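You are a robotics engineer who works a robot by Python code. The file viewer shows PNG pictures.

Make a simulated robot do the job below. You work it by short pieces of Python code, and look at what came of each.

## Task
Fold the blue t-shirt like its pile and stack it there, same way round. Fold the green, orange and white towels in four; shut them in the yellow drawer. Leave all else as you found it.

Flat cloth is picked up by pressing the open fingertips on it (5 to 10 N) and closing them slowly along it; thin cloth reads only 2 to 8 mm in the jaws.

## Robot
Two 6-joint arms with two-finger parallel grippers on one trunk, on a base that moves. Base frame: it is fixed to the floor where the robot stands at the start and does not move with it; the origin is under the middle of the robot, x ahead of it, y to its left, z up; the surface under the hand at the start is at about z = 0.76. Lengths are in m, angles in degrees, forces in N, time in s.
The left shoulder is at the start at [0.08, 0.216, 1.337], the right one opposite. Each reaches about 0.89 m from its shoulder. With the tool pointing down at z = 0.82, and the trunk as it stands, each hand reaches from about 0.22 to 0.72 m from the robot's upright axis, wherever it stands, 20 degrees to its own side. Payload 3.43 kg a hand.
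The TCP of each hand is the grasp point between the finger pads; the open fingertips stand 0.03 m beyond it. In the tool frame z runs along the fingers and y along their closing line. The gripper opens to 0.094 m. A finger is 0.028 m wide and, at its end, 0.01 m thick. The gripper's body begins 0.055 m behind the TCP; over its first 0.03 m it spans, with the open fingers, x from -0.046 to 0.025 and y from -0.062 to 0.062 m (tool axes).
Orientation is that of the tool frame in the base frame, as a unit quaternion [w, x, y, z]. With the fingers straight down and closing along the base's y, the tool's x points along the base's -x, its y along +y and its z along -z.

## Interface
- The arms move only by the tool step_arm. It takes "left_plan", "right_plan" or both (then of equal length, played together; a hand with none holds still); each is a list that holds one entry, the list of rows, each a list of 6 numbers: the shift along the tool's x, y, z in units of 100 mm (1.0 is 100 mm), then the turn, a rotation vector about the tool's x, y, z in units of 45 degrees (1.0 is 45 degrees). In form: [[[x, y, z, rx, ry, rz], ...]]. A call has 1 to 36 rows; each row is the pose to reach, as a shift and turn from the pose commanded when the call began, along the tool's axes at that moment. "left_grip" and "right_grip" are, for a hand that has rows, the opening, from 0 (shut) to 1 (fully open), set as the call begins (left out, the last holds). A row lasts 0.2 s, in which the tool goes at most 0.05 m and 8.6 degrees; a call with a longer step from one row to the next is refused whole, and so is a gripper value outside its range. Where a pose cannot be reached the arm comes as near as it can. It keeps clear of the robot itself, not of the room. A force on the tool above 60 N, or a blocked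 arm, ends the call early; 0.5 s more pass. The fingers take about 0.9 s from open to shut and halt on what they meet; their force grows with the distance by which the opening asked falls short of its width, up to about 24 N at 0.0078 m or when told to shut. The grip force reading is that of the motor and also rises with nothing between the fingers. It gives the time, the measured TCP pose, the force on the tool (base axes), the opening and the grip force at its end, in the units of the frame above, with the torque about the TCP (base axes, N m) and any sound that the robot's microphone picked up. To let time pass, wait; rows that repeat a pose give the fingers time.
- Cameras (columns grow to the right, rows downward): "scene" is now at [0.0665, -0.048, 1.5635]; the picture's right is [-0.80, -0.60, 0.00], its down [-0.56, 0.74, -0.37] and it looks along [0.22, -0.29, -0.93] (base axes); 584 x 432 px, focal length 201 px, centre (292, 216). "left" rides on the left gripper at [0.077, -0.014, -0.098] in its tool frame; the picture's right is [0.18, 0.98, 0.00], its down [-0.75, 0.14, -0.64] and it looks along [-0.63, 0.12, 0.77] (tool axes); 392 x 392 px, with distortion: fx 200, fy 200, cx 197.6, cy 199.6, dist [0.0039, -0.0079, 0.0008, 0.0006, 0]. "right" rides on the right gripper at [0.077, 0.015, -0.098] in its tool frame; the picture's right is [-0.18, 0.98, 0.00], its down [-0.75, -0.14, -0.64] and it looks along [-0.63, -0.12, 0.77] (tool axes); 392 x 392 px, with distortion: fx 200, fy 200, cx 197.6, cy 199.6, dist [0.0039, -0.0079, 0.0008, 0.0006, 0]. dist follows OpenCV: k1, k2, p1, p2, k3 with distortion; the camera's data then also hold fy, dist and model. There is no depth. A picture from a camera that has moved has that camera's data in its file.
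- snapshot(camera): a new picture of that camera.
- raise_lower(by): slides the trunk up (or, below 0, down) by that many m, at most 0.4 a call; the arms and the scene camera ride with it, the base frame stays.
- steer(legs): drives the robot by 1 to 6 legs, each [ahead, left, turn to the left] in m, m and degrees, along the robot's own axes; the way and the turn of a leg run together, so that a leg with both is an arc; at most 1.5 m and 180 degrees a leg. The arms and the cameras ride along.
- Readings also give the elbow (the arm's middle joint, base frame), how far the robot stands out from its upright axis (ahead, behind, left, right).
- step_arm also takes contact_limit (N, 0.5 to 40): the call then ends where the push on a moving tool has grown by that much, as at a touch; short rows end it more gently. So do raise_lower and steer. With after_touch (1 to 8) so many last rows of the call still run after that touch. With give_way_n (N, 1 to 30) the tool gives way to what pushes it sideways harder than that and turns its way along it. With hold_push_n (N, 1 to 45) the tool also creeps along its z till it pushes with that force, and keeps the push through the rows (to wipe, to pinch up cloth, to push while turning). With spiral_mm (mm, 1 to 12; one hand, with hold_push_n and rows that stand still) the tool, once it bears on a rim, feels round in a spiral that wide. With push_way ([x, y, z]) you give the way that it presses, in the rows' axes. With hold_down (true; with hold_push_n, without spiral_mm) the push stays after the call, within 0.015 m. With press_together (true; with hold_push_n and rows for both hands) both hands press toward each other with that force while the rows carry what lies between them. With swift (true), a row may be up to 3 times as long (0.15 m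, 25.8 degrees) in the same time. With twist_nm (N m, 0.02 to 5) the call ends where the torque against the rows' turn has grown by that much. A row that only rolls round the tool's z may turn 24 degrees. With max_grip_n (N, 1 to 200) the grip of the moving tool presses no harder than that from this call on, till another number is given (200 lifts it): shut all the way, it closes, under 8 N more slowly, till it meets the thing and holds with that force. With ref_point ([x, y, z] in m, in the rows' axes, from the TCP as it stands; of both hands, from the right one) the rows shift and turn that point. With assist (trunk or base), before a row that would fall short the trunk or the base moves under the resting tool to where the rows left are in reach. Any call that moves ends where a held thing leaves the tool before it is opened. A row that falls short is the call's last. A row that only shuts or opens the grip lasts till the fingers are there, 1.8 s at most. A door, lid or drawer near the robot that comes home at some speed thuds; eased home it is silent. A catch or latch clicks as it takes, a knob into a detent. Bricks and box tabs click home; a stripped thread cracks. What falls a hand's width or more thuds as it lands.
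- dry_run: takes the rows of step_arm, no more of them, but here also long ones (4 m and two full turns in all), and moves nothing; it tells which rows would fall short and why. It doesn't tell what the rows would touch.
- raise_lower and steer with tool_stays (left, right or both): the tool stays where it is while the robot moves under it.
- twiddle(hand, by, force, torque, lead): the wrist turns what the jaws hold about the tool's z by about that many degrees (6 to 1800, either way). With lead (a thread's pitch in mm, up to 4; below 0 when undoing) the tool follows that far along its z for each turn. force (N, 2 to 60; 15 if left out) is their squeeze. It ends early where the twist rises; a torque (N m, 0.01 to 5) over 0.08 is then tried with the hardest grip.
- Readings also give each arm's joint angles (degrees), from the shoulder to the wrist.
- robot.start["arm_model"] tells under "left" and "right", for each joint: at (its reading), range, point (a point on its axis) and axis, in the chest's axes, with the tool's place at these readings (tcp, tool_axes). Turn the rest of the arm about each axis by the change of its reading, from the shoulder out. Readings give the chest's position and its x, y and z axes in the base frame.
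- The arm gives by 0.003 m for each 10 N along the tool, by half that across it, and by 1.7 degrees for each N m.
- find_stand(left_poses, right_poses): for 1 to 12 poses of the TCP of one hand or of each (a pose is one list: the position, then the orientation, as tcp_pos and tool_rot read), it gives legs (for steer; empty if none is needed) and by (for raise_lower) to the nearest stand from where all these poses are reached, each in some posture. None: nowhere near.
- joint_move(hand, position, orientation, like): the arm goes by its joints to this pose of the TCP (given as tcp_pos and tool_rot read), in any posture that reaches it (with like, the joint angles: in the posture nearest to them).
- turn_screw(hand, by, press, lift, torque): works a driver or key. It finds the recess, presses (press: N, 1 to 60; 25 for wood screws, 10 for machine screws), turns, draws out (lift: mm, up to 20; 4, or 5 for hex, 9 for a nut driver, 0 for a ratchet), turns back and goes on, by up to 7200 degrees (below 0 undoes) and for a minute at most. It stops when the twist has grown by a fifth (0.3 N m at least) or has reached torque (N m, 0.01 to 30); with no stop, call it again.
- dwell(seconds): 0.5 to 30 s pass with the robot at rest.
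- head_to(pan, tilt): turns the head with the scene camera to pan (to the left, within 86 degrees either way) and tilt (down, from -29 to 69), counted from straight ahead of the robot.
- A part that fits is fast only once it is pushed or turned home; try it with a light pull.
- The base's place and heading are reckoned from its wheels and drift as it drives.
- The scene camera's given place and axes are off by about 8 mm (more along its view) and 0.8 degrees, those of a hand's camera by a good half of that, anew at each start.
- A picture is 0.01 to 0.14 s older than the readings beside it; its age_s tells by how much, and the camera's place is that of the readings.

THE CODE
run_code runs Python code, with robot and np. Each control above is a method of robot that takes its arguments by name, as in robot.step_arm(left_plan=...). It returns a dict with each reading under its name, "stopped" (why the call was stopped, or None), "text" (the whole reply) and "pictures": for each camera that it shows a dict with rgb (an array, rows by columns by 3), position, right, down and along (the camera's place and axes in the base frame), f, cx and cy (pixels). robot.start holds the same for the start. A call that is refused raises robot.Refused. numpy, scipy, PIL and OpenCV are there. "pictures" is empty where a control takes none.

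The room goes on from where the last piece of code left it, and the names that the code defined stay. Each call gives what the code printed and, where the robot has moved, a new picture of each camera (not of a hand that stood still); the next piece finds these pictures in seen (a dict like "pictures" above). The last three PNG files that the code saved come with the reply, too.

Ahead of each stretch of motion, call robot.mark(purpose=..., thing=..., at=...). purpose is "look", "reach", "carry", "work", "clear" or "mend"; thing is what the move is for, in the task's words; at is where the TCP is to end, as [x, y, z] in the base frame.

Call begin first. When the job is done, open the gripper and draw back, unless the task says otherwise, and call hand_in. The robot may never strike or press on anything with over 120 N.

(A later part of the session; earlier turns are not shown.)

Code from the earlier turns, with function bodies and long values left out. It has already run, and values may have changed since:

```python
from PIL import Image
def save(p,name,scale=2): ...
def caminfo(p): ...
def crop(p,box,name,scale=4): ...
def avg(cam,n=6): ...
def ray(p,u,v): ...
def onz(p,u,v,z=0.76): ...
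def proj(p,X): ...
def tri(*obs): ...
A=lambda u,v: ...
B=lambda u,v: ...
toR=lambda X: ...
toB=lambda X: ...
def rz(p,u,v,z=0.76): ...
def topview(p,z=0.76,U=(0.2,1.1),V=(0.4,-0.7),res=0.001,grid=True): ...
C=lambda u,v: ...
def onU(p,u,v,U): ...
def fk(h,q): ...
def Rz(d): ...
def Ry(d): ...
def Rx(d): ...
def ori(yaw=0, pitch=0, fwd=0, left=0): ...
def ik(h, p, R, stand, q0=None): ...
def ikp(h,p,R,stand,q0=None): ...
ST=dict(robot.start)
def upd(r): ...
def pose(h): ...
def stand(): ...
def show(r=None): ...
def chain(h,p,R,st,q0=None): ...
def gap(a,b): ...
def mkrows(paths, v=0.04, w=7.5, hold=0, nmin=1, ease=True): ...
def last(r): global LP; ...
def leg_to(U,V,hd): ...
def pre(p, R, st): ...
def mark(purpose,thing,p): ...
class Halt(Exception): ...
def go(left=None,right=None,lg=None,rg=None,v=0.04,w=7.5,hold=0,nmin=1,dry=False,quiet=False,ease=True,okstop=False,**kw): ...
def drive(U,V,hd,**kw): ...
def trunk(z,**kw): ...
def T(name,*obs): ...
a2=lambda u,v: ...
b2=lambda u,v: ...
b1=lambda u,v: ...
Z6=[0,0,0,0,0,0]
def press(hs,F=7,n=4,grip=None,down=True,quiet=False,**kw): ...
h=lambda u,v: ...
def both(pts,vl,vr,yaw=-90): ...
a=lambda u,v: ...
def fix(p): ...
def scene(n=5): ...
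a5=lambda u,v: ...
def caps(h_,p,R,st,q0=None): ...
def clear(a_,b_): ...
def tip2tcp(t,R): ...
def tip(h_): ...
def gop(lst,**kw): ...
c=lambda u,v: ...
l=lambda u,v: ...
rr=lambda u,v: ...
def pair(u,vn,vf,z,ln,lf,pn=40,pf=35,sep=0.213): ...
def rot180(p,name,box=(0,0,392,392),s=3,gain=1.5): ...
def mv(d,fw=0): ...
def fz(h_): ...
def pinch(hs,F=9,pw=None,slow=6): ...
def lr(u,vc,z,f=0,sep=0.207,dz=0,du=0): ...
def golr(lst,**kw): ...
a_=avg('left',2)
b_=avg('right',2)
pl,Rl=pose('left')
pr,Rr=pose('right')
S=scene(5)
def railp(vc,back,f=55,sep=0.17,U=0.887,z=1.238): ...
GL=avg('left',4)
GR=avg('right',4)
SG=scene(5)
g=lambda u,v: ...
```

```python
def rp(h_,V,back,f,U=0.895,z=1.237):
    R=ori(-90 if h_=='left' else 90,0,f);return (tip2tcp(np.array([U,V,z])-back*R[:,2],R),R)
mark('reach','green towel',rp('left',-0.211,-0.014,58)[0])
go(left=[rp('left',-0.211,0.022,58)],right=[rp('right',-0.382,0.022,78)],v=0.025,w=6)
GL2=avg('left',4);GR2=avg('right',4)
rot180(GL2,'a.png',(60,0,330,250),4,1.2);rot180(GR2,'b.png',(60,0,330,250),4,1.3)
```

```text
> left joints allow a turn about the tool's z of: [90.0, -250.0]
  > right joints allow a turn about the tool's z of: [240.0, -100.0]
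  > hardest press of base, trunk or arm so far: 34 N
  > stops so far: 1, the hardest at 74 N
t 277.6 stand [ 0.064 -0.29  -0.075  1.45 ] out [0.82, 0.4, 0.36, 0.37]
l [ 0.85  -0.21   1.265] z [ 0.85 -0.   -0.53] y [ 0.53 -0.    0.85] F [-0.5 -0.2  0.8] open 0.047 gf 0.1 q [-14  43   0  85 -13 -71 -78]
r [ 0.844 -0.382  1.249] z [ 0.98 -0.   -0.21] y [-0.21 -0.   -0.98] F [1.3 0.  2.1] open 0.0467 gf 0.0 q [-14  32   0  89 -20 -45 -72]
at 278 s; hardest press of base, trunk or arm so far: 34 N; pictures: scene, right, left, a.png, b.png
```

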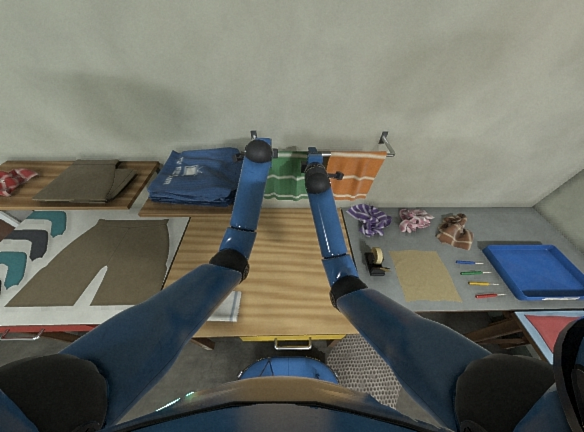

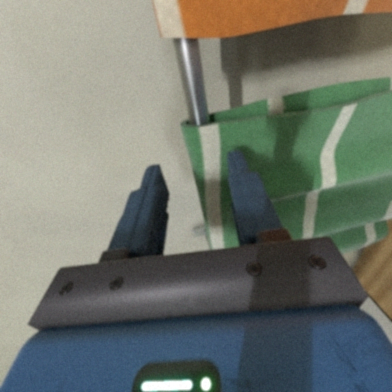

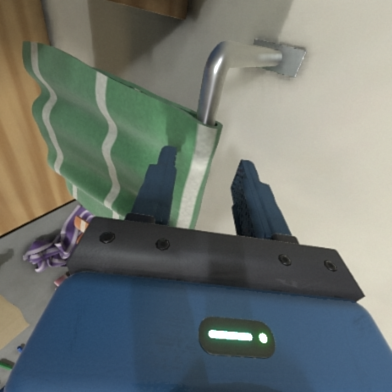

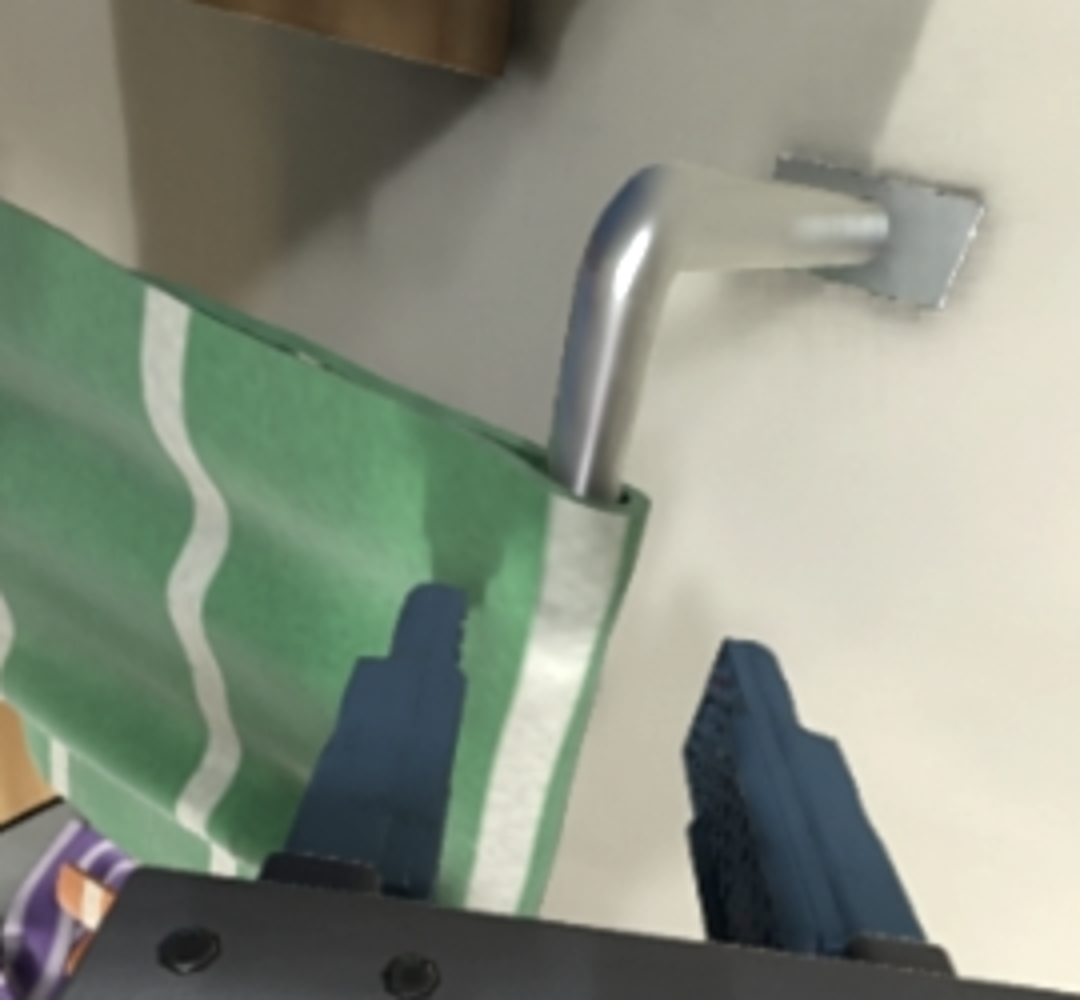

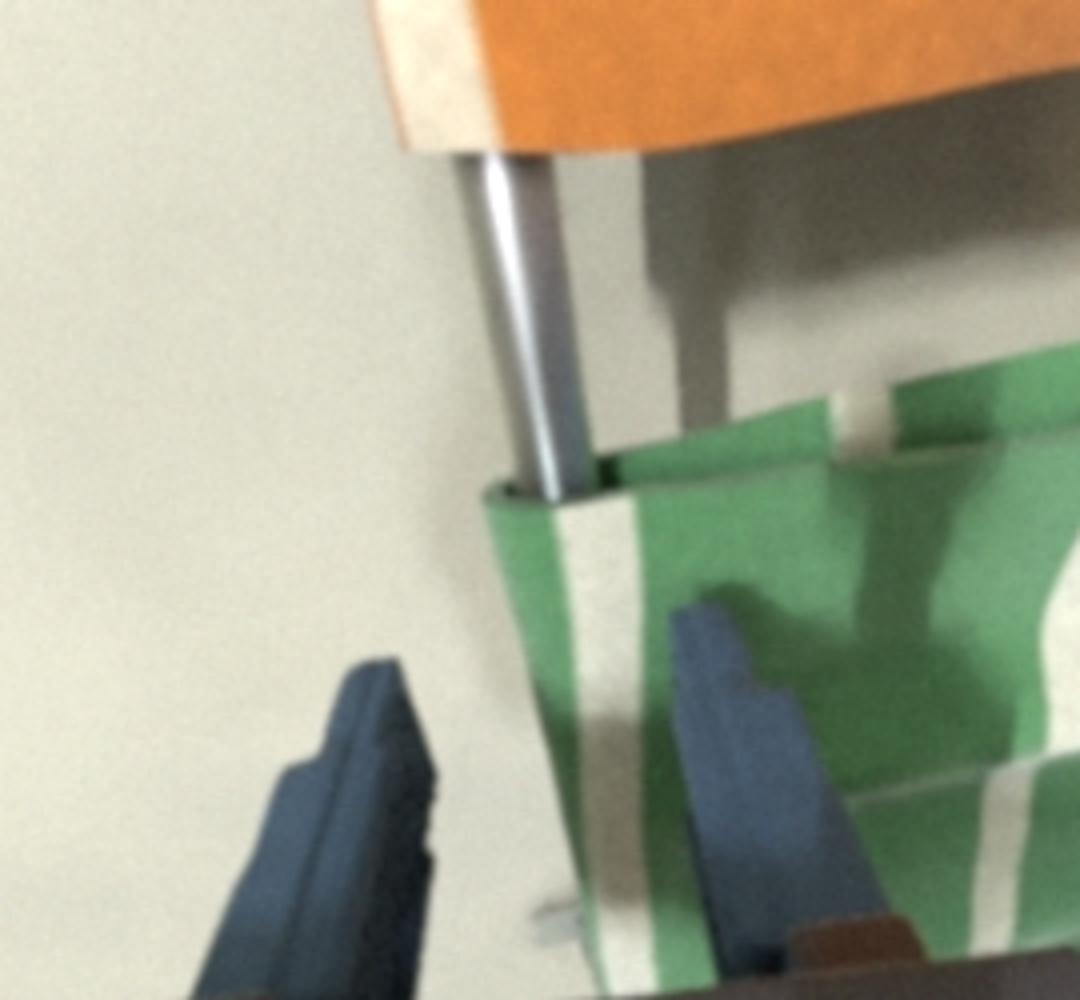

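```python
g2=lambda u,v:(60+u/4-0.5,v/4-0.5)
def uzline(p,uv):
    o,d=ray(p,*uv);o=toR(o);d=toR(d);return o[[0,2]],d[[0,2]]/np.linalg.norm(d[[0,2]])
def inter(l1,l2):
    t=np.linalg.solve(np.c_[l1[1],-l2[1]],l2[0]-l1[0]);return l1[0]+t[0]*l1[1]
print('rail from right views',inter(uzline(GR,g(573,305)),uzline(GR2,g2(554,470))),inter(uzline(GR,g(540,128)),uzline(GR2,g2(503,160))))
for h_,p,tips,rail in [('left',GL2,[(467,590),(728,641)],(588,470)),('right',GR2,[(398,660),(675,612)],(554,470))]:
    P_,R_=pose(h_);o=(toR(p['position'])-P_)@R_
    for uv in tips:
        d=toR(ray(p,*g2(*uv))[1])@R_;print(h_,'tip at z=.03',(o+d*(0.03-o[2])/d[2]).round(4))
    d=toR(ray(p,*g2(*rail))[1])@R_
    print(h_,'rail',[(o+d*(z-o[2])/d[2]).round(4).tolist() for z in (0.047,0.052,0.057)])
for n,p,a1,a2_ in [('L',GL2,(551,440),(630,455)),('R',GR2,(455,165),(553,160))]:
    d1=ray(p,*g2(*a1))[1];d2=ray(p,*g2(*a2_))[1];print(n,'ang',np.arccos(d1@d2))
```

```text
rail from right views [0.9001 1.2316] [0.9004 1.231 ]
left tip at z=.03 [ 0.0144 -0.0185  0.03  ]
left tip at z=.03 [0.0134 0.0283 0.03  ]
left rail [[0.0325, -0.0008, 0.047], [0.031, -0.0003, 0.052], [0.0295, 0.0002, 0.057]]
right tip at z=.03 [ 0.0092 -0.0271  0.03  ]
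right tip at z=.03 [0.0096 0.0236 0.03  ]
right rail [[0.0319, 0.0061, 0.047], [0.0303, 0.0058, 0.052], [0.0287, 0.0056, 0.057]]
L ang 0.09177590552256573
R ang 0.09580644549218519
at 278 s; hardest press of base, trunk or arm so far: 34 N; pictures: none, as the robot has not moved
```

```python
RU,RZ=0.899,1.2295
def rp(h_,V,back,f,U=None,z=None):
    R=ori(-90 if h_=='left' else 90,0,f);return (tip2tcp(np.array([RU if U is None else U,V,RZ if z is None else z])-back*R[:,2],R),R)
go(left=[rp('left',-0.211,0.008,60),rp('left',-0.211,-0.015,60)],right=[rp('right',-0.382,0.008,82),rp('right',-0.382,-0.015,82)],v=0.012)
r=upd(robot.step_arm(left_plan=[[Z6]*4],right_plan=[[Z6]*4],left_grip=0.0,right_grip=0.0,max_grip_n=10));show(r)
a_=avg('left',2);b_=avg('right',3)
rot180(a_,'a.png',(100,60,300,240),5,1.2);rot180(b_,'b.png',(100,60,300,240),5,1.3)
```

```text
> left joints allow a turn about the tool's z of: [90.0, -250.0]
  > right joints allow a turn about the tool's z of: [230.0, -100.0]
  > hardest press of base, trunk or arm so far: 34 N
  > stops so far: 1, the hardest at 74 N
t 279.1 stand [ 0.064 -0.29  -0.075  1.45 ] out [0.86, 0.4, 0.36, 0.37]
l [ 0.886 -0.211  1.238] z [ 0.87  0.   -0.5 ] y [0.5  0.   0.87] F [-1.8 -1.6 -0.4] open 0.047 gf 0.2 q [-14  45   0  73 -14 -60 -76]
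r [ 0.884 -0.381  1.232] z [ 0.99 -0.   -0.14] y [-0.14  0.   -0.99] F [-1.9 -0.1  2.3] open 0.0467 gf 0.1 q [-13  36   0  75 -26 -32 -65]
  > left joints allow a turn about the tool's z of: [90.0, -250.0]
  > right joints allow a turn about the tool's z of: [230.0, -100.0]
  > hardest press of base, trunk or arm so far: 34 N
  > stops so far: 1, the hardest at 74 N
t 281.7 stand [ 0.064 -0.29  -0.075  1.45 ] out [0.85, 0.4, 0.36, 0.37]
l [ 0.885 -0.211  1.237] z [ 0.87 -0.   -0.5 ] y [0.5  0.   0.87] F [-3.6 -4.   0. ] open 0.0224 gf 8.3 q [-13  45   0  74 -14 -60 -76]
r [ 0.884 -0.382  1.232] z [ 0.99  0.   -0.13] y [-0.13  0.   -0.99] F [2.  2.1 1.8] open 0.0219 gf 8.6 q [-13  36   0  76 -25 -32 -66]
at 282 s; hardest press of base, trunk or arm so far: 34 N; pictures: scene, right, left, a.png, b.png
```

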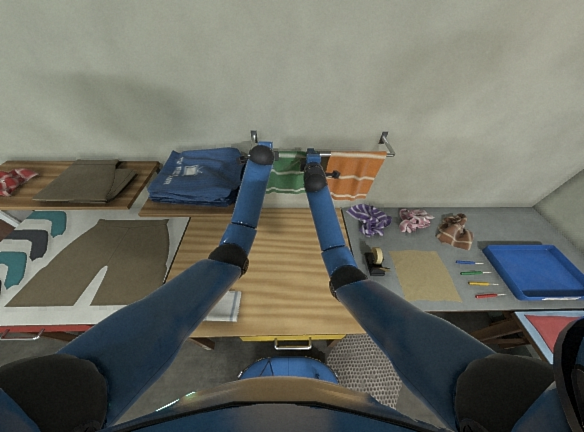

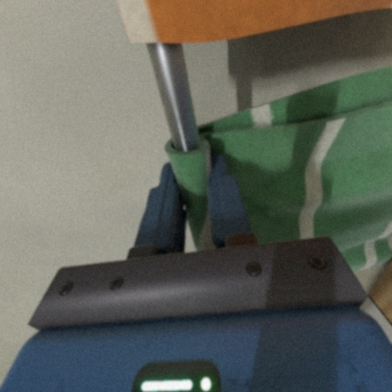

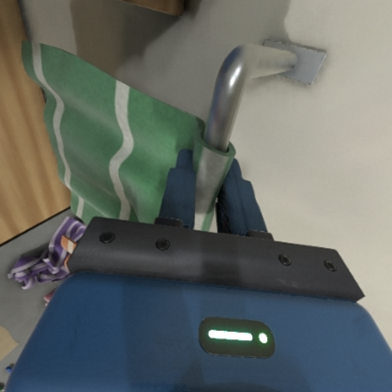

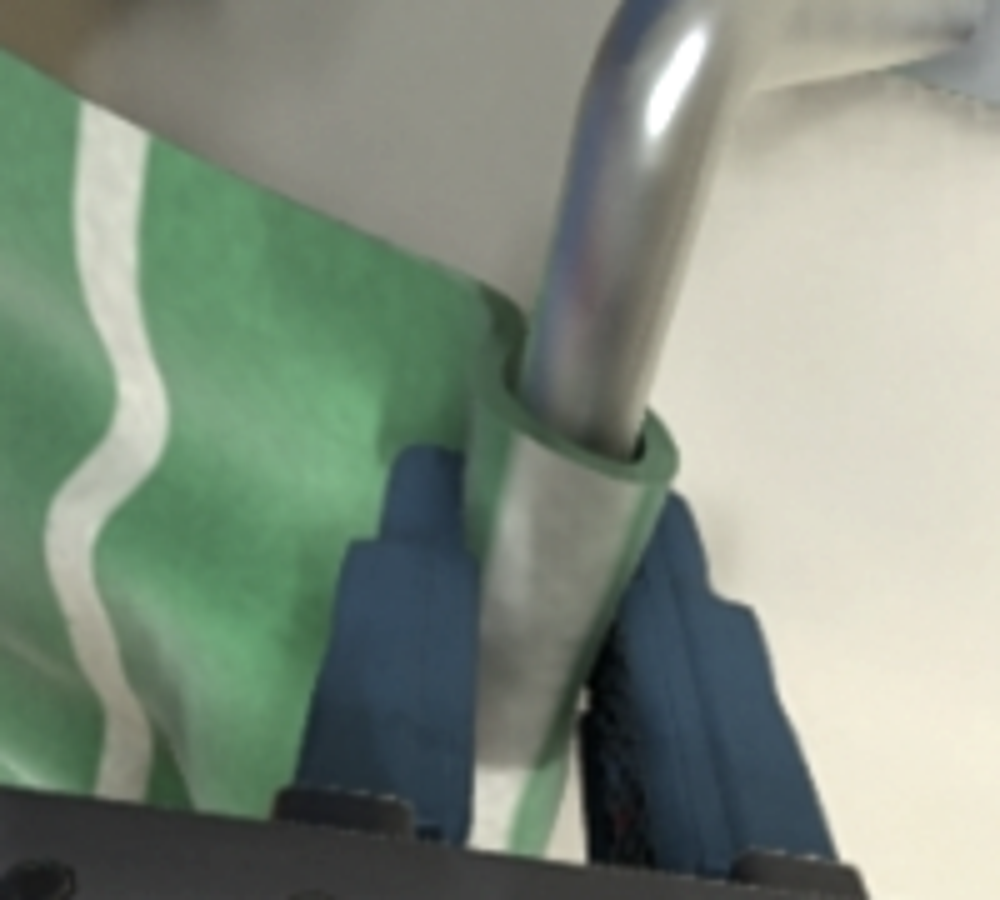

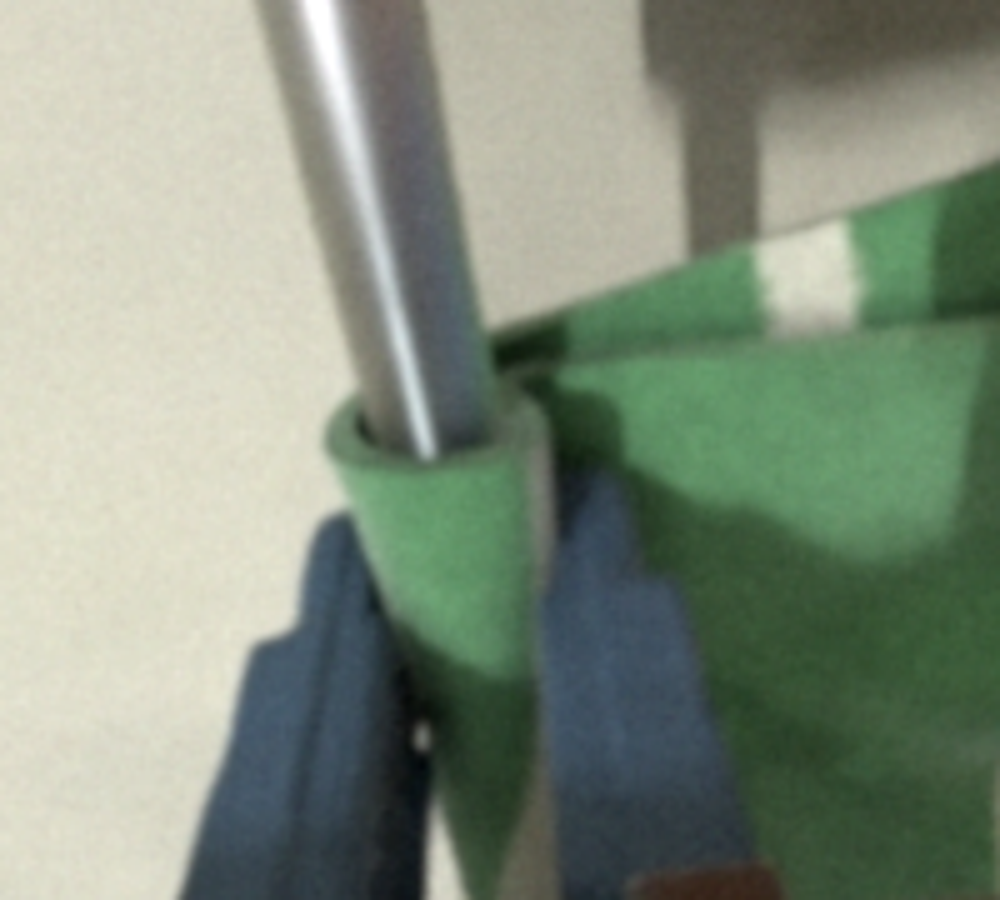

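```python
mark('mend','green towel',rp('right',-0.382,-0.003,82)[0])
pr,Rr=pose('right');up=-Rr[:,1];o0=ST['right_opening']
go(right=[(pr+0.002*up,Rr)],rg=0.335,nmin=3,quiet=True)
sh=(ST['right_opening']-o0)/2-0.0003;print(ST['right_opening'],sh)
go(right=[(pr+sh*up,Rr),(pr+sh*up-0.012*Rr[:,2],Rr)],v=0.004)
b_=avg('right',3);rot180(b_,'a.png',(100,60,300,240),5,1.3)
go(right=[(pr-0.012*Rr[:,2],Rr)],rg=0.0,nmin=3,max_grip_n=10)
b_=avg('right',3);rot180(b_,'b.png',(100,60,300,240),5,1.3)
```

```text
0.032 0.004750000000000001
  > right joints allow a turn about the tool's z of: [240.0, -100.0]
  > hardest press of base, trunk or arm so far: 34 N
  > stops so far: 1, the hardest at 74 N
t 284.8 stand [ 0.064 -0.29  -0.075  1.45 ] out [0.85, 0.4, 0.36, 0.37]
l [ 0.885 -0.211  1.237] z [ 0.87 -0.   -0.5 ] y [0.5  0.   0.87] F [-4.6 -3.6  0. ] open 0.0224 gf 8.7 q [-13  45   0  74 -14 -60 -76]
r [ 0.873 -0.381  1.238] z [ 0.99  0.   -0.13] y [-0.13  0.   -0.99] F [ 2.  -0.  -1.2] open 0.0323 gf 1.1 q [-14  34   0  79 -25 -34 -67]
  > right joints allow a turn about the tool's z of: [240.0, -100.0]
  > hardest press of base, trunk or arm so far: 34 N
  > stops so far: 1, the hardest at 74 N
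t 286.2 stand [ 0.064 -0.29  -0.075  1.45 ] out [0.85, 0.4, 0.36, 0.37]
l [ 0.885 -0.211  1.237] z [ 0.87 -0.   -0.5 ] y [0.5  0.   0.87] F [-4.7 -4.2  0. ] open 0.0224 gf 8.4 q [-13  45   0  74 -14 -60 -76]
r [ 0.872 -0.382  1.234] z [ 0.99  0.01 -0.14] y [-0.14  0.01 -0.99] F [ 1.7 -0.6  2.7] open 0.0221 gf 7.5 q [-13  34   0  79 -23 -34 -67]
at 287 s; hardest press of base, trunk or arm so far: 34 N; pictures: scene, right, a.png, b.png
```

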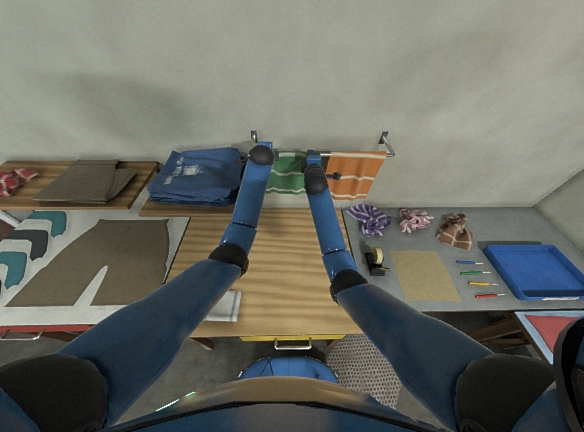

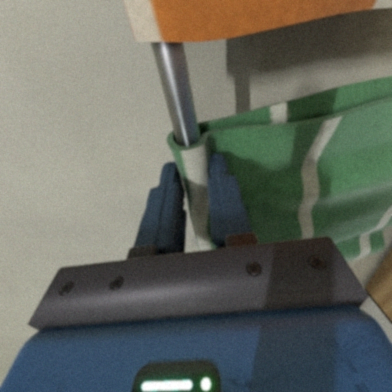

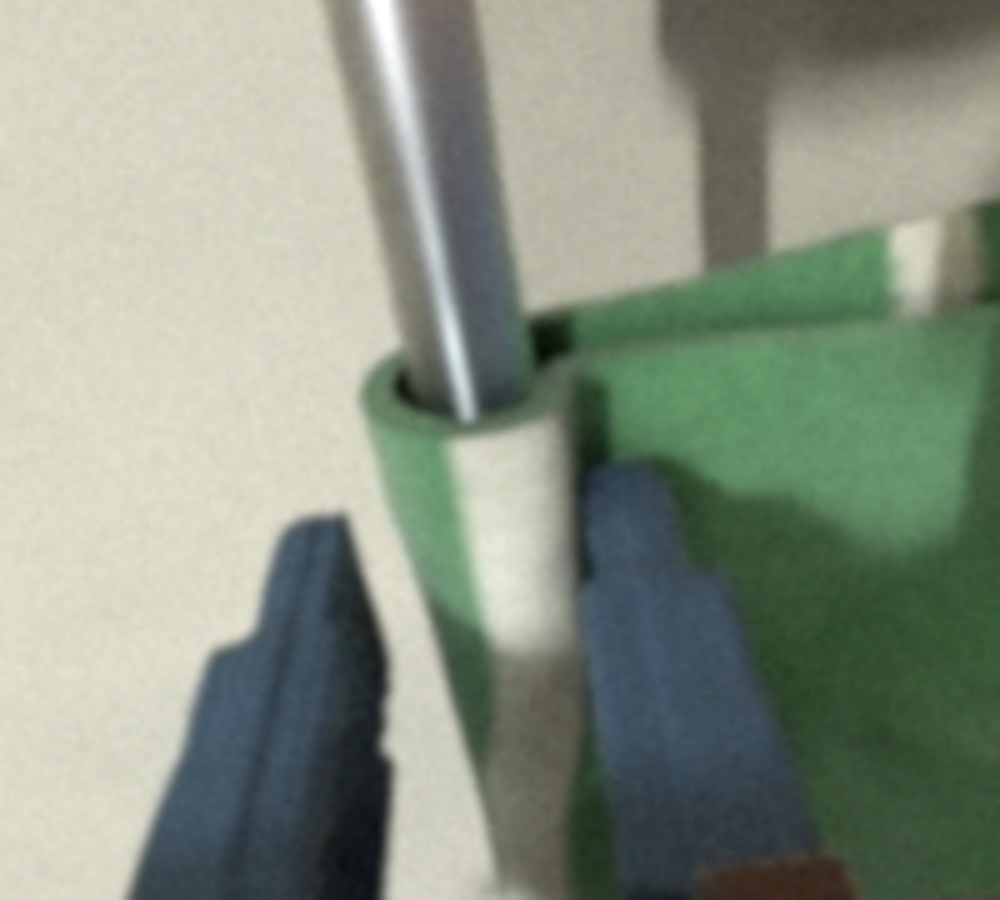

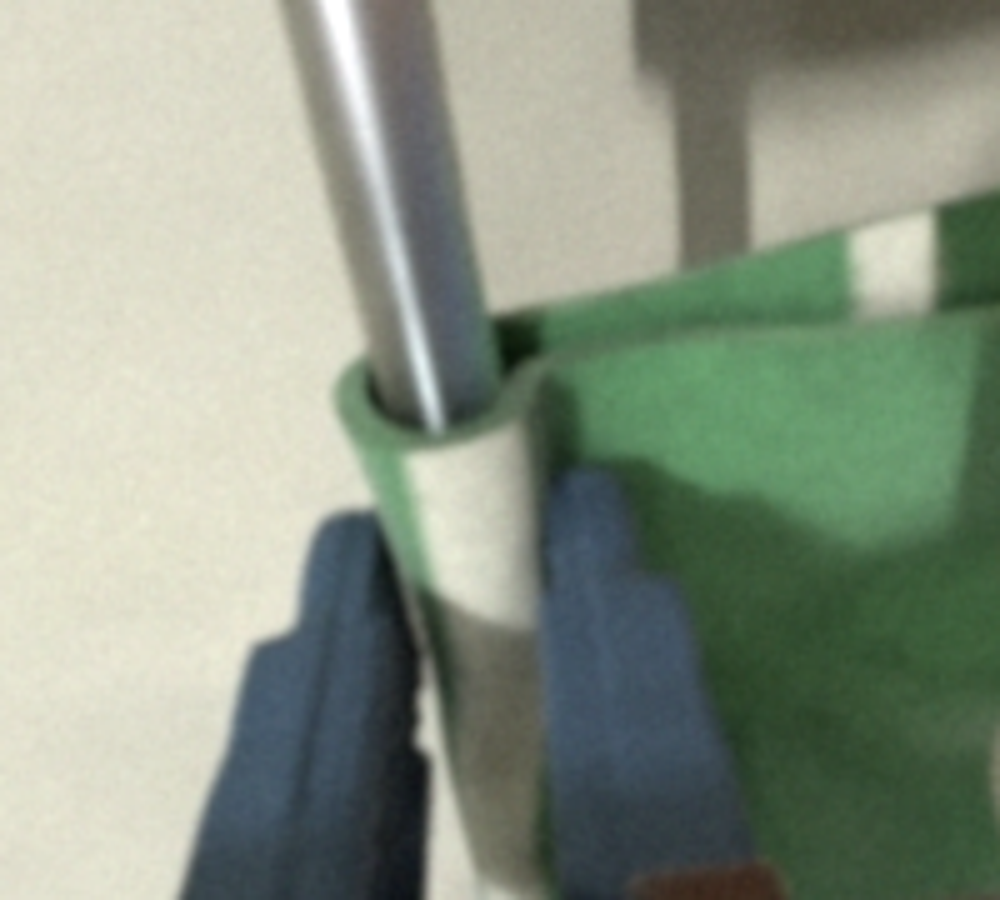

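```python
mark('work','green towel',[0.85,-0.30,1.26])
pl,Rl=pose('left');pr,Rr=pose('right')
go(left=[(pl-0.015*Rl[:,2],Rl),(pl-0.030*Rl[:,2],Rl)],right=[(pr-0.003*Rr[:,2],Rr),(pr-0.018*Rr[:,2],Rr)],v=0.0018,hold=2,max_grip_n=14,okstop=True)
a_=avg('left',2);b_=avg('right',3)
rot180(a_,'a.png',(100,60,300,240),5,1.2);rot180(b_,'b.png',(100,60,300,240),5,1.3)
```

```text
> left joints allow a turn about the tool's z of: [90.0, -250.0]
  > right joints allow a turn about the tool's z of: [240.0, -100.0]
  > hardest press of base, trunk or arm so far: 34 N
  > stops so far: 1, the hardest at 74 N
t 290.8 stand [ 0.064 -0.29  -0.075  1.45 ] out [0.82, 0.4, 0.36, 0.37]
l [ 0.86  -0.211  1.253] z [ 0.87  0.01 -0.49] y [0.49 0.   0.87] F [-0.2 -3.   2.4] open 0.0083 gf 12.8 q [-14  42   0  82 -14 -65 -77]
r [ 0.854 -0.382  1.237] z [ 0.99  0.01 -0.14] y [-0.14  0.   -0.99] F [ 1.6 -1.8  2. ] open 0.0082 gf 12.8 q [-14  31   0  84 -23 -36 -68]
at 292 s; hardest press of base, trunk or arm so far: 34 N; pictures: scene, right, left, a.png, b.png
```

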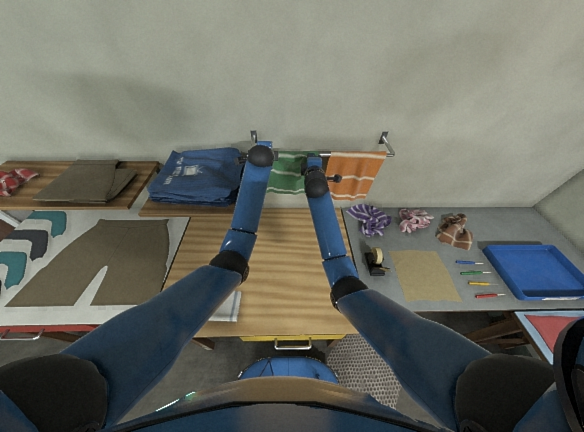

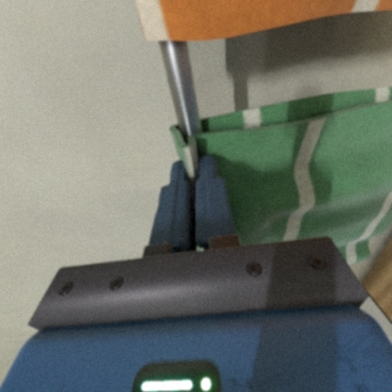

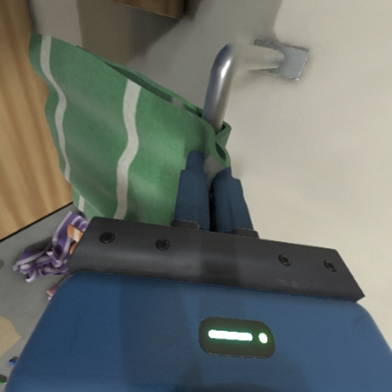

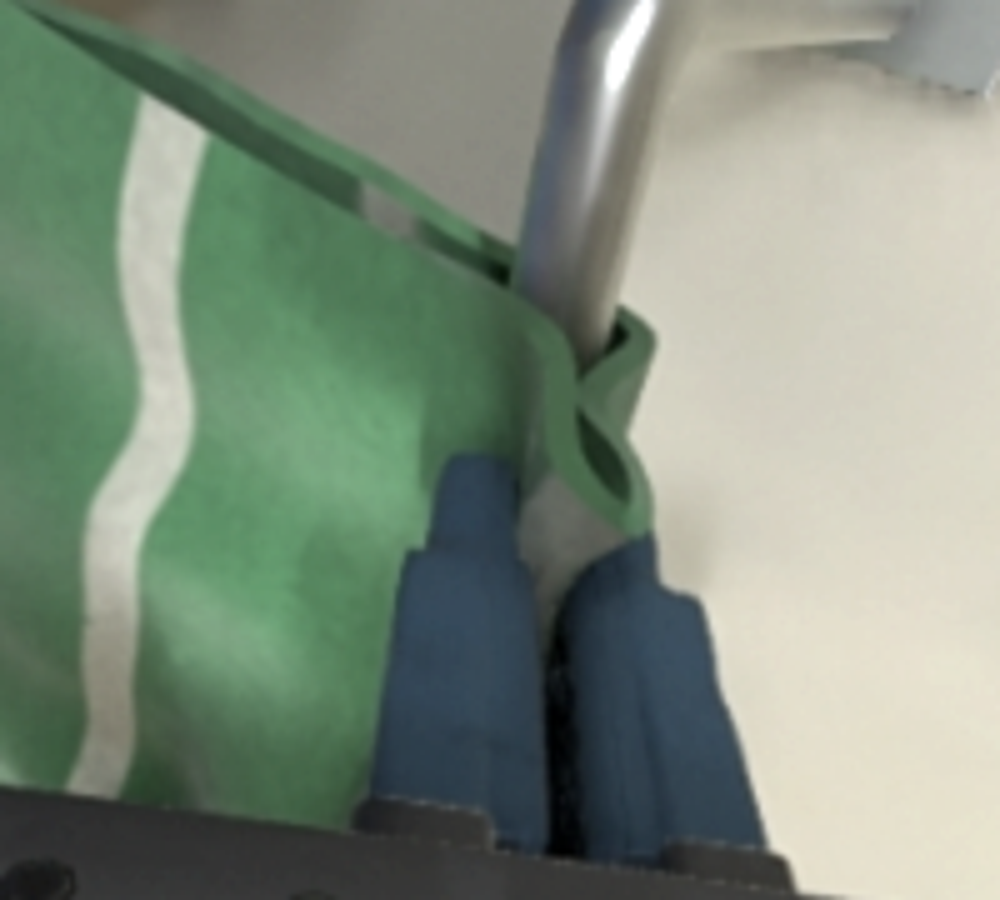

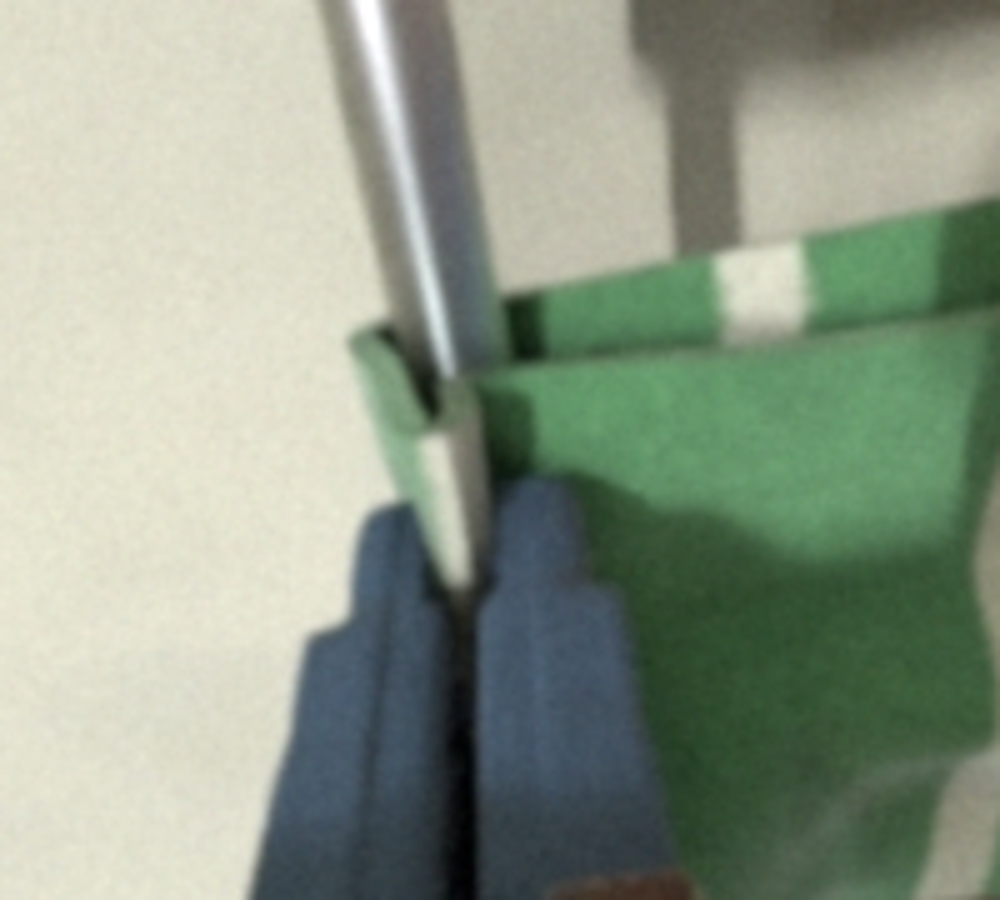

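```python
def nf(v,z,f,uc=0.487,sep=0.171):
    Rl=Rz(-90)@ori(-90,0,f);Rr=Rz(-90)@ori(90,0,f)
    return (tip2tcp([uc+sep/2,v,z],Rl),Rl),(tip2tcp([uc-sep/2,v,z],Rr),Rr)
def gonf(lst,**kw):
    P=[nf(*x) for x in lst];return go(left=[p[0] for p in P],right=[p[1] for p in P],**kw)
for st in [(0.0,0.15,-55,1.35),(0.0,0.15,-65,1.35),(0.0,0.10,-55,1.35),(0.02,0.10,-65,1.35)]:
    print(st)
    for v,z,f in [(-0.41,1.0,35),(-0.28,0.87,30),(-0.15,0.785,25)]:
        L_,R_=nf(v,z,f);a_=caps('left',*L_,st,[0,30,0,80,0,-90,-120]);b_=caps('right',*R_,st,[-30,30,0,80,0,-90,-30])
        print('  ',round(a_[1],3),round(b_[1],3),'clear',clear(a_,b_).round(3),a_[0].round(),b_[0].round())
mark('carry','green towel',[0.487,-0.15,0.80])
golr([(0.84,-0.2965,1.30,62,0.171),(0.76,-0.2965,1.36,58,0.171),(0.69,-0.2965,1.375,58,0.171)],v=0.025,max_grip_n=200,lg=0.0,rg=0.0)
```

```text
(0.0, 0.15, -55, 1.35)
   0.0 0.0 clear 0.061 [   1.   46.    0.   64.   20.  -80. -124.] [-31.  43.   0.  69. -32. -95. -31.]
   0.0 0.0 clear 0.045 [   8.   26.    0.   77.   20.  -80. -133.] [-42.  33.   0.  65. -29. -91. -15.]
   0.0 0.0 clear 0.022 [  19.   13.    0.   83.   20.  -81. -144.] [-54.  31.   0.  55. -25. -86.   1.]
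(0.0, 0.15, -65, 1.35)
   0.0 0.0 clear 0.06 [  13.   39.    0.   76.   21.  -86. -124.] [-40.  51.   0.  54. -31. -88. -28.]
   0.0 0.0 clear 0.04 [  21.   20.    0.   85.   21.  -84. -134.] [-50.  41.   0.  51. -29. -84. -14.]
   0.0 0.0 clear 0.012 [  32.    8.    0.   89.   21.  -83. -147.] [-61.  40.   0.  39. -25. -78.   1.]
(0.0, 0.1, -55, 1.35)
   0.0 0.0 clear 0.058 [   4.   38.    0.   77.   21.  -87. -125.] [ -36.   40.    0.   75.  -33. -100.  -29.]
   0.0 0.0 clear 0.038 [  12.   20.    0.   86.   22.  -85. -135.] [-47.  31.   0.  68. -30. -94. -11.]
   0.0 0.0 clear 0.008 [  24.    8.    0.   89.   21.  -84. -149.] [-59.  31.   0.  54. -25. -88.   6.]
(0.02, 0.1, -65, 1.35)
   0.0 0.0 clear 0.06 [  14.   31.    0.   90.   21.  -93. -123.] [-44.  43.   0.  69. -32. -96. -29.]
   0.0 0.0 clear 0.036 [  24.   13.    0.   96.   22.  -88. -136.] [-55.  34.   0.  64. -29. -91. -13.]
   0.0 0.0 clear -0.0 [  37.    1.    0.   97.   22.  -86. -151.] [-66.  34.   0.  50. -25. -85.   4.]
  > left joints allow a turn about the tool's z of: [80.0, -250.0]
  > right joints allow a turn about the tool's z of: [250.0, -80.0]
  > hardest press of base, trunk or arm so far: 34 N
  > stops so far: 1, the hardest at 74 N
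t 295.8 stand [ 0.064 -0.29  -0.081  1.45 ] out [0.63, 0.4, 0.36, 0.37]
l [ 0.666 -0.21   1.393] z [ 0.85 -0.01 -0.53] y [ 0.53 -0.01  0.85] F [-1.6 -2.6 -1.6] open 0.0077 gf 24.1 q [ -21   41    0  126  -19 -110  -86]
r [ 0.664 -0.383  1.39 ] z [ 0.85  0.   -0.53] y [-0.53 -0.01 -0.85] F [ 1.7 -0.1  0.8] open 0.0056 gf 23.6 q [ -20   40    0  127  -17 -110  -85]
at 296 s; hardest press of base, trunk or arm so far: 34 N; pictures: scene, right, left
```

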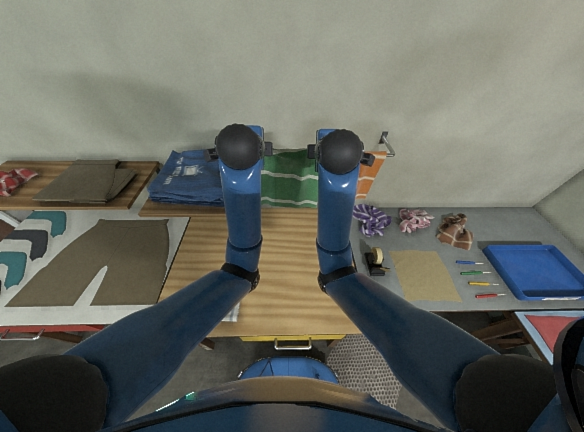

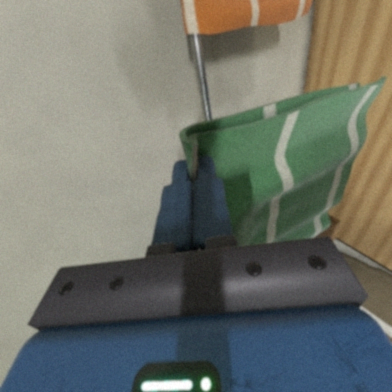

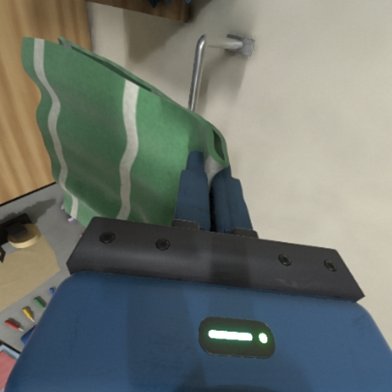

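```python
def nf(v,z,ff,fn,uc=0.487,sep=0.171,pf=0,pn=0):
    Rl=Rz(-90)@ori(-90,pf,ff);Rr=Rz(-90)@ori(90,pn,fn)
    return (tip2tcp([uc+sep/2,v,z],Rl),Rl),(tip2tcp([uc-sep/2,v,z],Rr),Rr)
for st in [(0.0,0.15,-45,1.35),(0.0,0.2,-45,1.35),(0.0,0.2,-55,1.35),(0.02,0.15,-40,1.35),(0.02,0.1,-35,1.35)]:
    print(st)
    for x in [(-0.41,1.0,40,30),(-0.28,0.87,40,20),(-0.15,0.785,38,10)]:
        L_,R_=nf(*x);a_=caps('left',*L_,st,[0,30,0,80,0,-90,-120]);b_=caps('right',*R_,st,[-30,30,0,80,0,-90,-30])
        print('  ',round(a_[1],3),round(b_[1],3),'clear',clear(a_,b_).round(3),a_[0].round(),b_[0].round())
```

```text
(0.0, 0.15, -45, 1.35)
   0.0 0.0 clear 0.08 [  -9.   51.    0.   51.   24.  -70. -128.] [ -20.   38.    0.   80.  -28. -103.  -35.]
   0.0 0.0 clear 0.083 [  -1.   28.    0.   69.   29.  -69. -138.] [-29.  28.   0.  77. -19. -99. -20.]
   0.0 0.0 clear 0.08 [  10.   14.    0.   76.   33.  -69. -151.] [-39.  24.   0.  70. -10. -92.  -6.]
(0.0, 0.2, -45, 1.35)
   0.001 0.0 clear 0.08 [ -12.   70.    0.   12.   27.  -50. -135.] [-15.  42.   0.  73. -26. -98. -37.]
   0.0 0.0 clear 0.083 [  -4.   36.    0.   56.   28.  -62. -137.] [-24.  30.   0.  73. -19. -95. -24.]
   0.0 0.0 clear 0.08 [   5.   20.    0.   68.   32.  -65. -148.] [-34.  25.   0.  67. -10. -91. -12.]
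(0.0, 0.2, -55, 1.35)
   0.0 0.0 clear 0.08 [  -1.   51.    0.   50.   23.  -68. -126.] [-25.  49.   0.  58. -26. -92. -34.]
   0.0 0.0 clear 0.083 [   7.   28.    0.   69.   28.  -68. -136.] [-33.  38.   0.  59. -19. -90. -23.]
   0.0 0.0 clear 0.08 [  18.   14.    0.   77.   32.  -68. -149.] [-42.  33.   0.  54. -10. -85. -12.]
(0.02, 0.15, -40, 1.35)
   0.0 0.0 clear 0.08 [ -16.   53.    0.   47.   23.  -67. -127.] [ -14.   32.    0.   90.  -28. -106.  -38.]
   0.0 0.0 clear 0.083 [  -8.   29.    0.   67.   28.  -67. -136.] [ -24.   21.    0.   87.  -20. -102.  -21.]
   0.0 0.0 clear 0.08 [   3.   14.    0.   75.   32.  -68. -149.] [-35.  17.   0.  80. -10. -96.  -6.]
(0.02, 0.1, -35, 1.35)
   0.0 0.0 clear 0.08 [ -18.   48.    0.   57.   24.  -72. -127.] [ -14.   27.    0.  100.  -30. -112.  -36.]
   0.0 0.0 clear 0.083 [ -10.   26.    0.   72.   29.  -70. -138.] [ -25.   16.    0.   95.  -21. -106.  -17.]
   0.0 0.0 clear 0.08 [   2.   13.    0.   78.   33.  -71. -153.] [-37.  13.   0.  85. -10. -99.   0.]
at 296 s; hardest press of base, trunk or arm so far: 34 N; pictures: none, as the robot has not moved
```

```python
mark('carry','green towel',[0.487,-0.15,0.80])
drive(0.0,0.13,-42)
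trunk(1.35)
upd(robot.head_to(pan=5,tilt=52))
print(tip('left'),tip('right'))
def nf2(c,z,yaw,ff,fn,sep=0.171):
    Rl=Rz(yaw)@ori(-90,0,ff);Rr=Rz(yaw)@ori(90,0,fn);e=Rz(yaw)@np.array([0,sep/2,0]);c=np.array([c[0],c[1],z])
    return (tip2tcp(c+e,Rl),Rl),(tip2tcp(c-e,Rr),Rr)
def gonf(lst,**kw):
    P=[nf2(*x) for x in lst];return go(left=[p[0] for p in P],right=[p[1] for p in P],**kw)
up_=[((0.48,-0.36),1.13,-68,48,42),((0.487,-0.42),1.0,-90,42,30)]
dr_=[((0.487,-0.385),0.945,-90,40,26),((0.487,-0.29),0.86,-90,40,18),((0.487,-0.20),0.80,-90,38,12),((0.487,-0.15),0.785,-90,36,12)]
gonf(up_+dr_,dry=True)
gonf(up_,v=0.035)
```

```text
> hardest press of base, trunk or arm so far: 34 N
  > stops so far: 1, the hardest at 74 N
t 299.4 stand [  0.009   0.123 -41.679   1.449] out [0.63, 0.41, 0.34, 0.36]
l [ 0.515 -0.204  1.391] z [ 0.63 -0.57 -0.53] y [ 0.4  -0.36  0.85] F [-3.   0.6  0.1] open 0.0077 gf 23.4 q [ -20   40    0  128  -18 -111  -86]
r [ 0.4   -0.332  1.389] z [ 0.64 -0.56 -0.53] y [-0.4   0.35 -0.85] F [-0.2  0.3  1.4] open 0.0054 gf 23.7 q [ -22   40    0  127  -19 -110  -85]
  > hardest press of base, trunk or arm so far: 34 N
  > stops so far: 1, the hardest at 74 N
t 301.2 stand [  0.008   0.122 -41.627   1.35 ] out [0.63, 0.41, 0.34, 0.36]
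l [ 0.515 -0.205  1.292] z [ 0.63 -0.57 -0.53] y [ 0.4  -0.36  0.85] F [ 0.3 -0.9  1.8] open 0.0077 gf 24.2 q [ -20   40    0  128  -18 -111  -86]
r [ 0.4   -0.333  1.29 ] z [ 0.64 -0.56 -0.53] y [-0.4   0.35 -0.85] F [ 0.4 -1.2  1.6] open 0.0054 gf 23.9 q [ -22   40    0  127  -19 -110  -85]
[ 0.5339 -0.2221  1.2761] [ 0.4191 -0.3502  1.274 ]
19 rows: every row is in reach
  > left joints allow a turn about the tool's z of: [40.0, -300.0]
  > right joints allow a turn about the tool's z of: [200.0, -130.0]
  > hardest press of base, trunk or arm so far: 34 N
  > stops so far: 1, the hardest at 74 N
t 306.3 stand [  0.008   0.122 -41.627   1.35 ] out [0.8, 0.41, 0.34, 0.36]
l [ 0.572 -0.397  1.023] z [-0.   -0.67 -0.74] y [-0.   -0.74  0.67] F [-1.6  0.2 -0.3] open 0.0075 gf 23.9 q [ -12   48    0   57   25  -70 -128]
r [ 0.402 -0.402  1.028] z [ 0.   -0.5  -0.86] y [-0.    0.86 -0.5 ] F [ 1.2 -2.5  1.2] open 0.0051 gf 24.1 q [ -18   33    0   89  -29 -107  -36]
at 306 s; hardest press of base, trunk or arm so far: 34 N; pictures: scene, right, left
```

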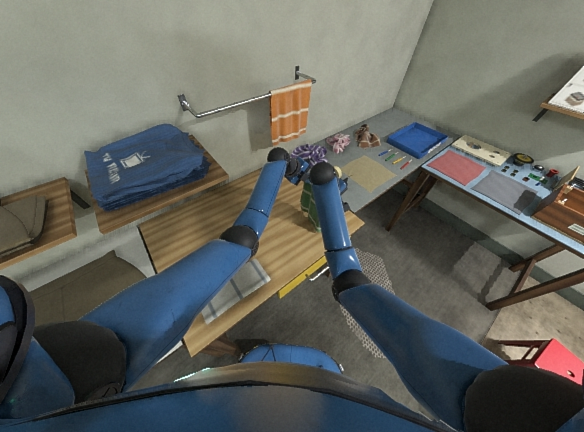

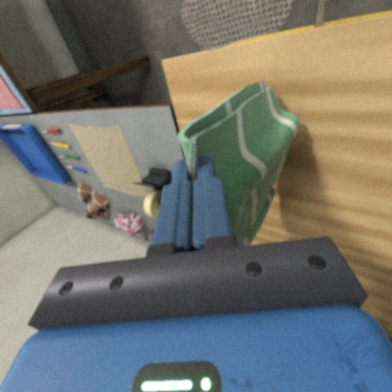

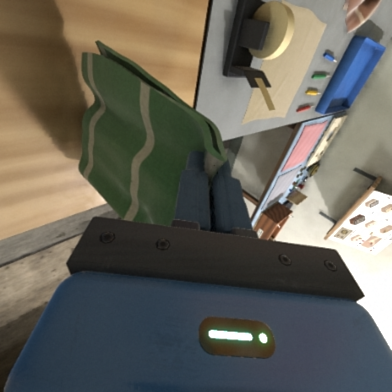

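```python
dr_=[((0.487,-0.375),0.95,-90,40,26),((0.487,-0.285),0.875,-90,40,18),((0.487,-0.20),0.81,-90,38,12),((0.487,-0.15),0.787,-90,36,12)]
gonf(dr_,v=0.018)
a_=avg('left',3);b_=avg('right',3);S=scene(4)
Image.fromarray(topview(S,0.768,U=(0.28,0.70),V=(0.05,-0.5),res=0.0005)).save('a.png')
rot180(a_,'b.png',(100,40,392,240),4,1.5);rot180(b_,'c.png',(0,40,292,240),4,1.2)
```

```text
> left joints allow a turn about the tool's z of: [20.0, -320.0]
  > right joints allow a turn about the tool's z of: [170.0, -170.0]
  > hardest press of base, trunk or arm so far: 34 N
  > stops so far: 1, the hardest at 74 N
t 313.1 stand [  0.008   0.122 -41.627   1.35 ] out [0.62, 0.41, 0.34, 0.36]
l [ 0.573 -0.132  0.812] z [ 0.   -0.59 -0.81] y [ 0.   -0.81  0.59] F [-1.9 -0.2  1.6] open 0.0075 gf 24.1 q [   8   13    0   79   31  -72 -150]
r [ 0.402 -0.143  0.817] z [-0.   -0.2  -0.98] y [ 0.    0.98 -0.2 ] F [ 0.5 -2.6  0.9] open 0.0051 gf 24.1 q [-40  20   0  76 -12 -96  -2]
at 313 s; hardest press of base, trunk or arm so far: 34 N; pictures: scene, right, left, a.png, b.png, c.png
```

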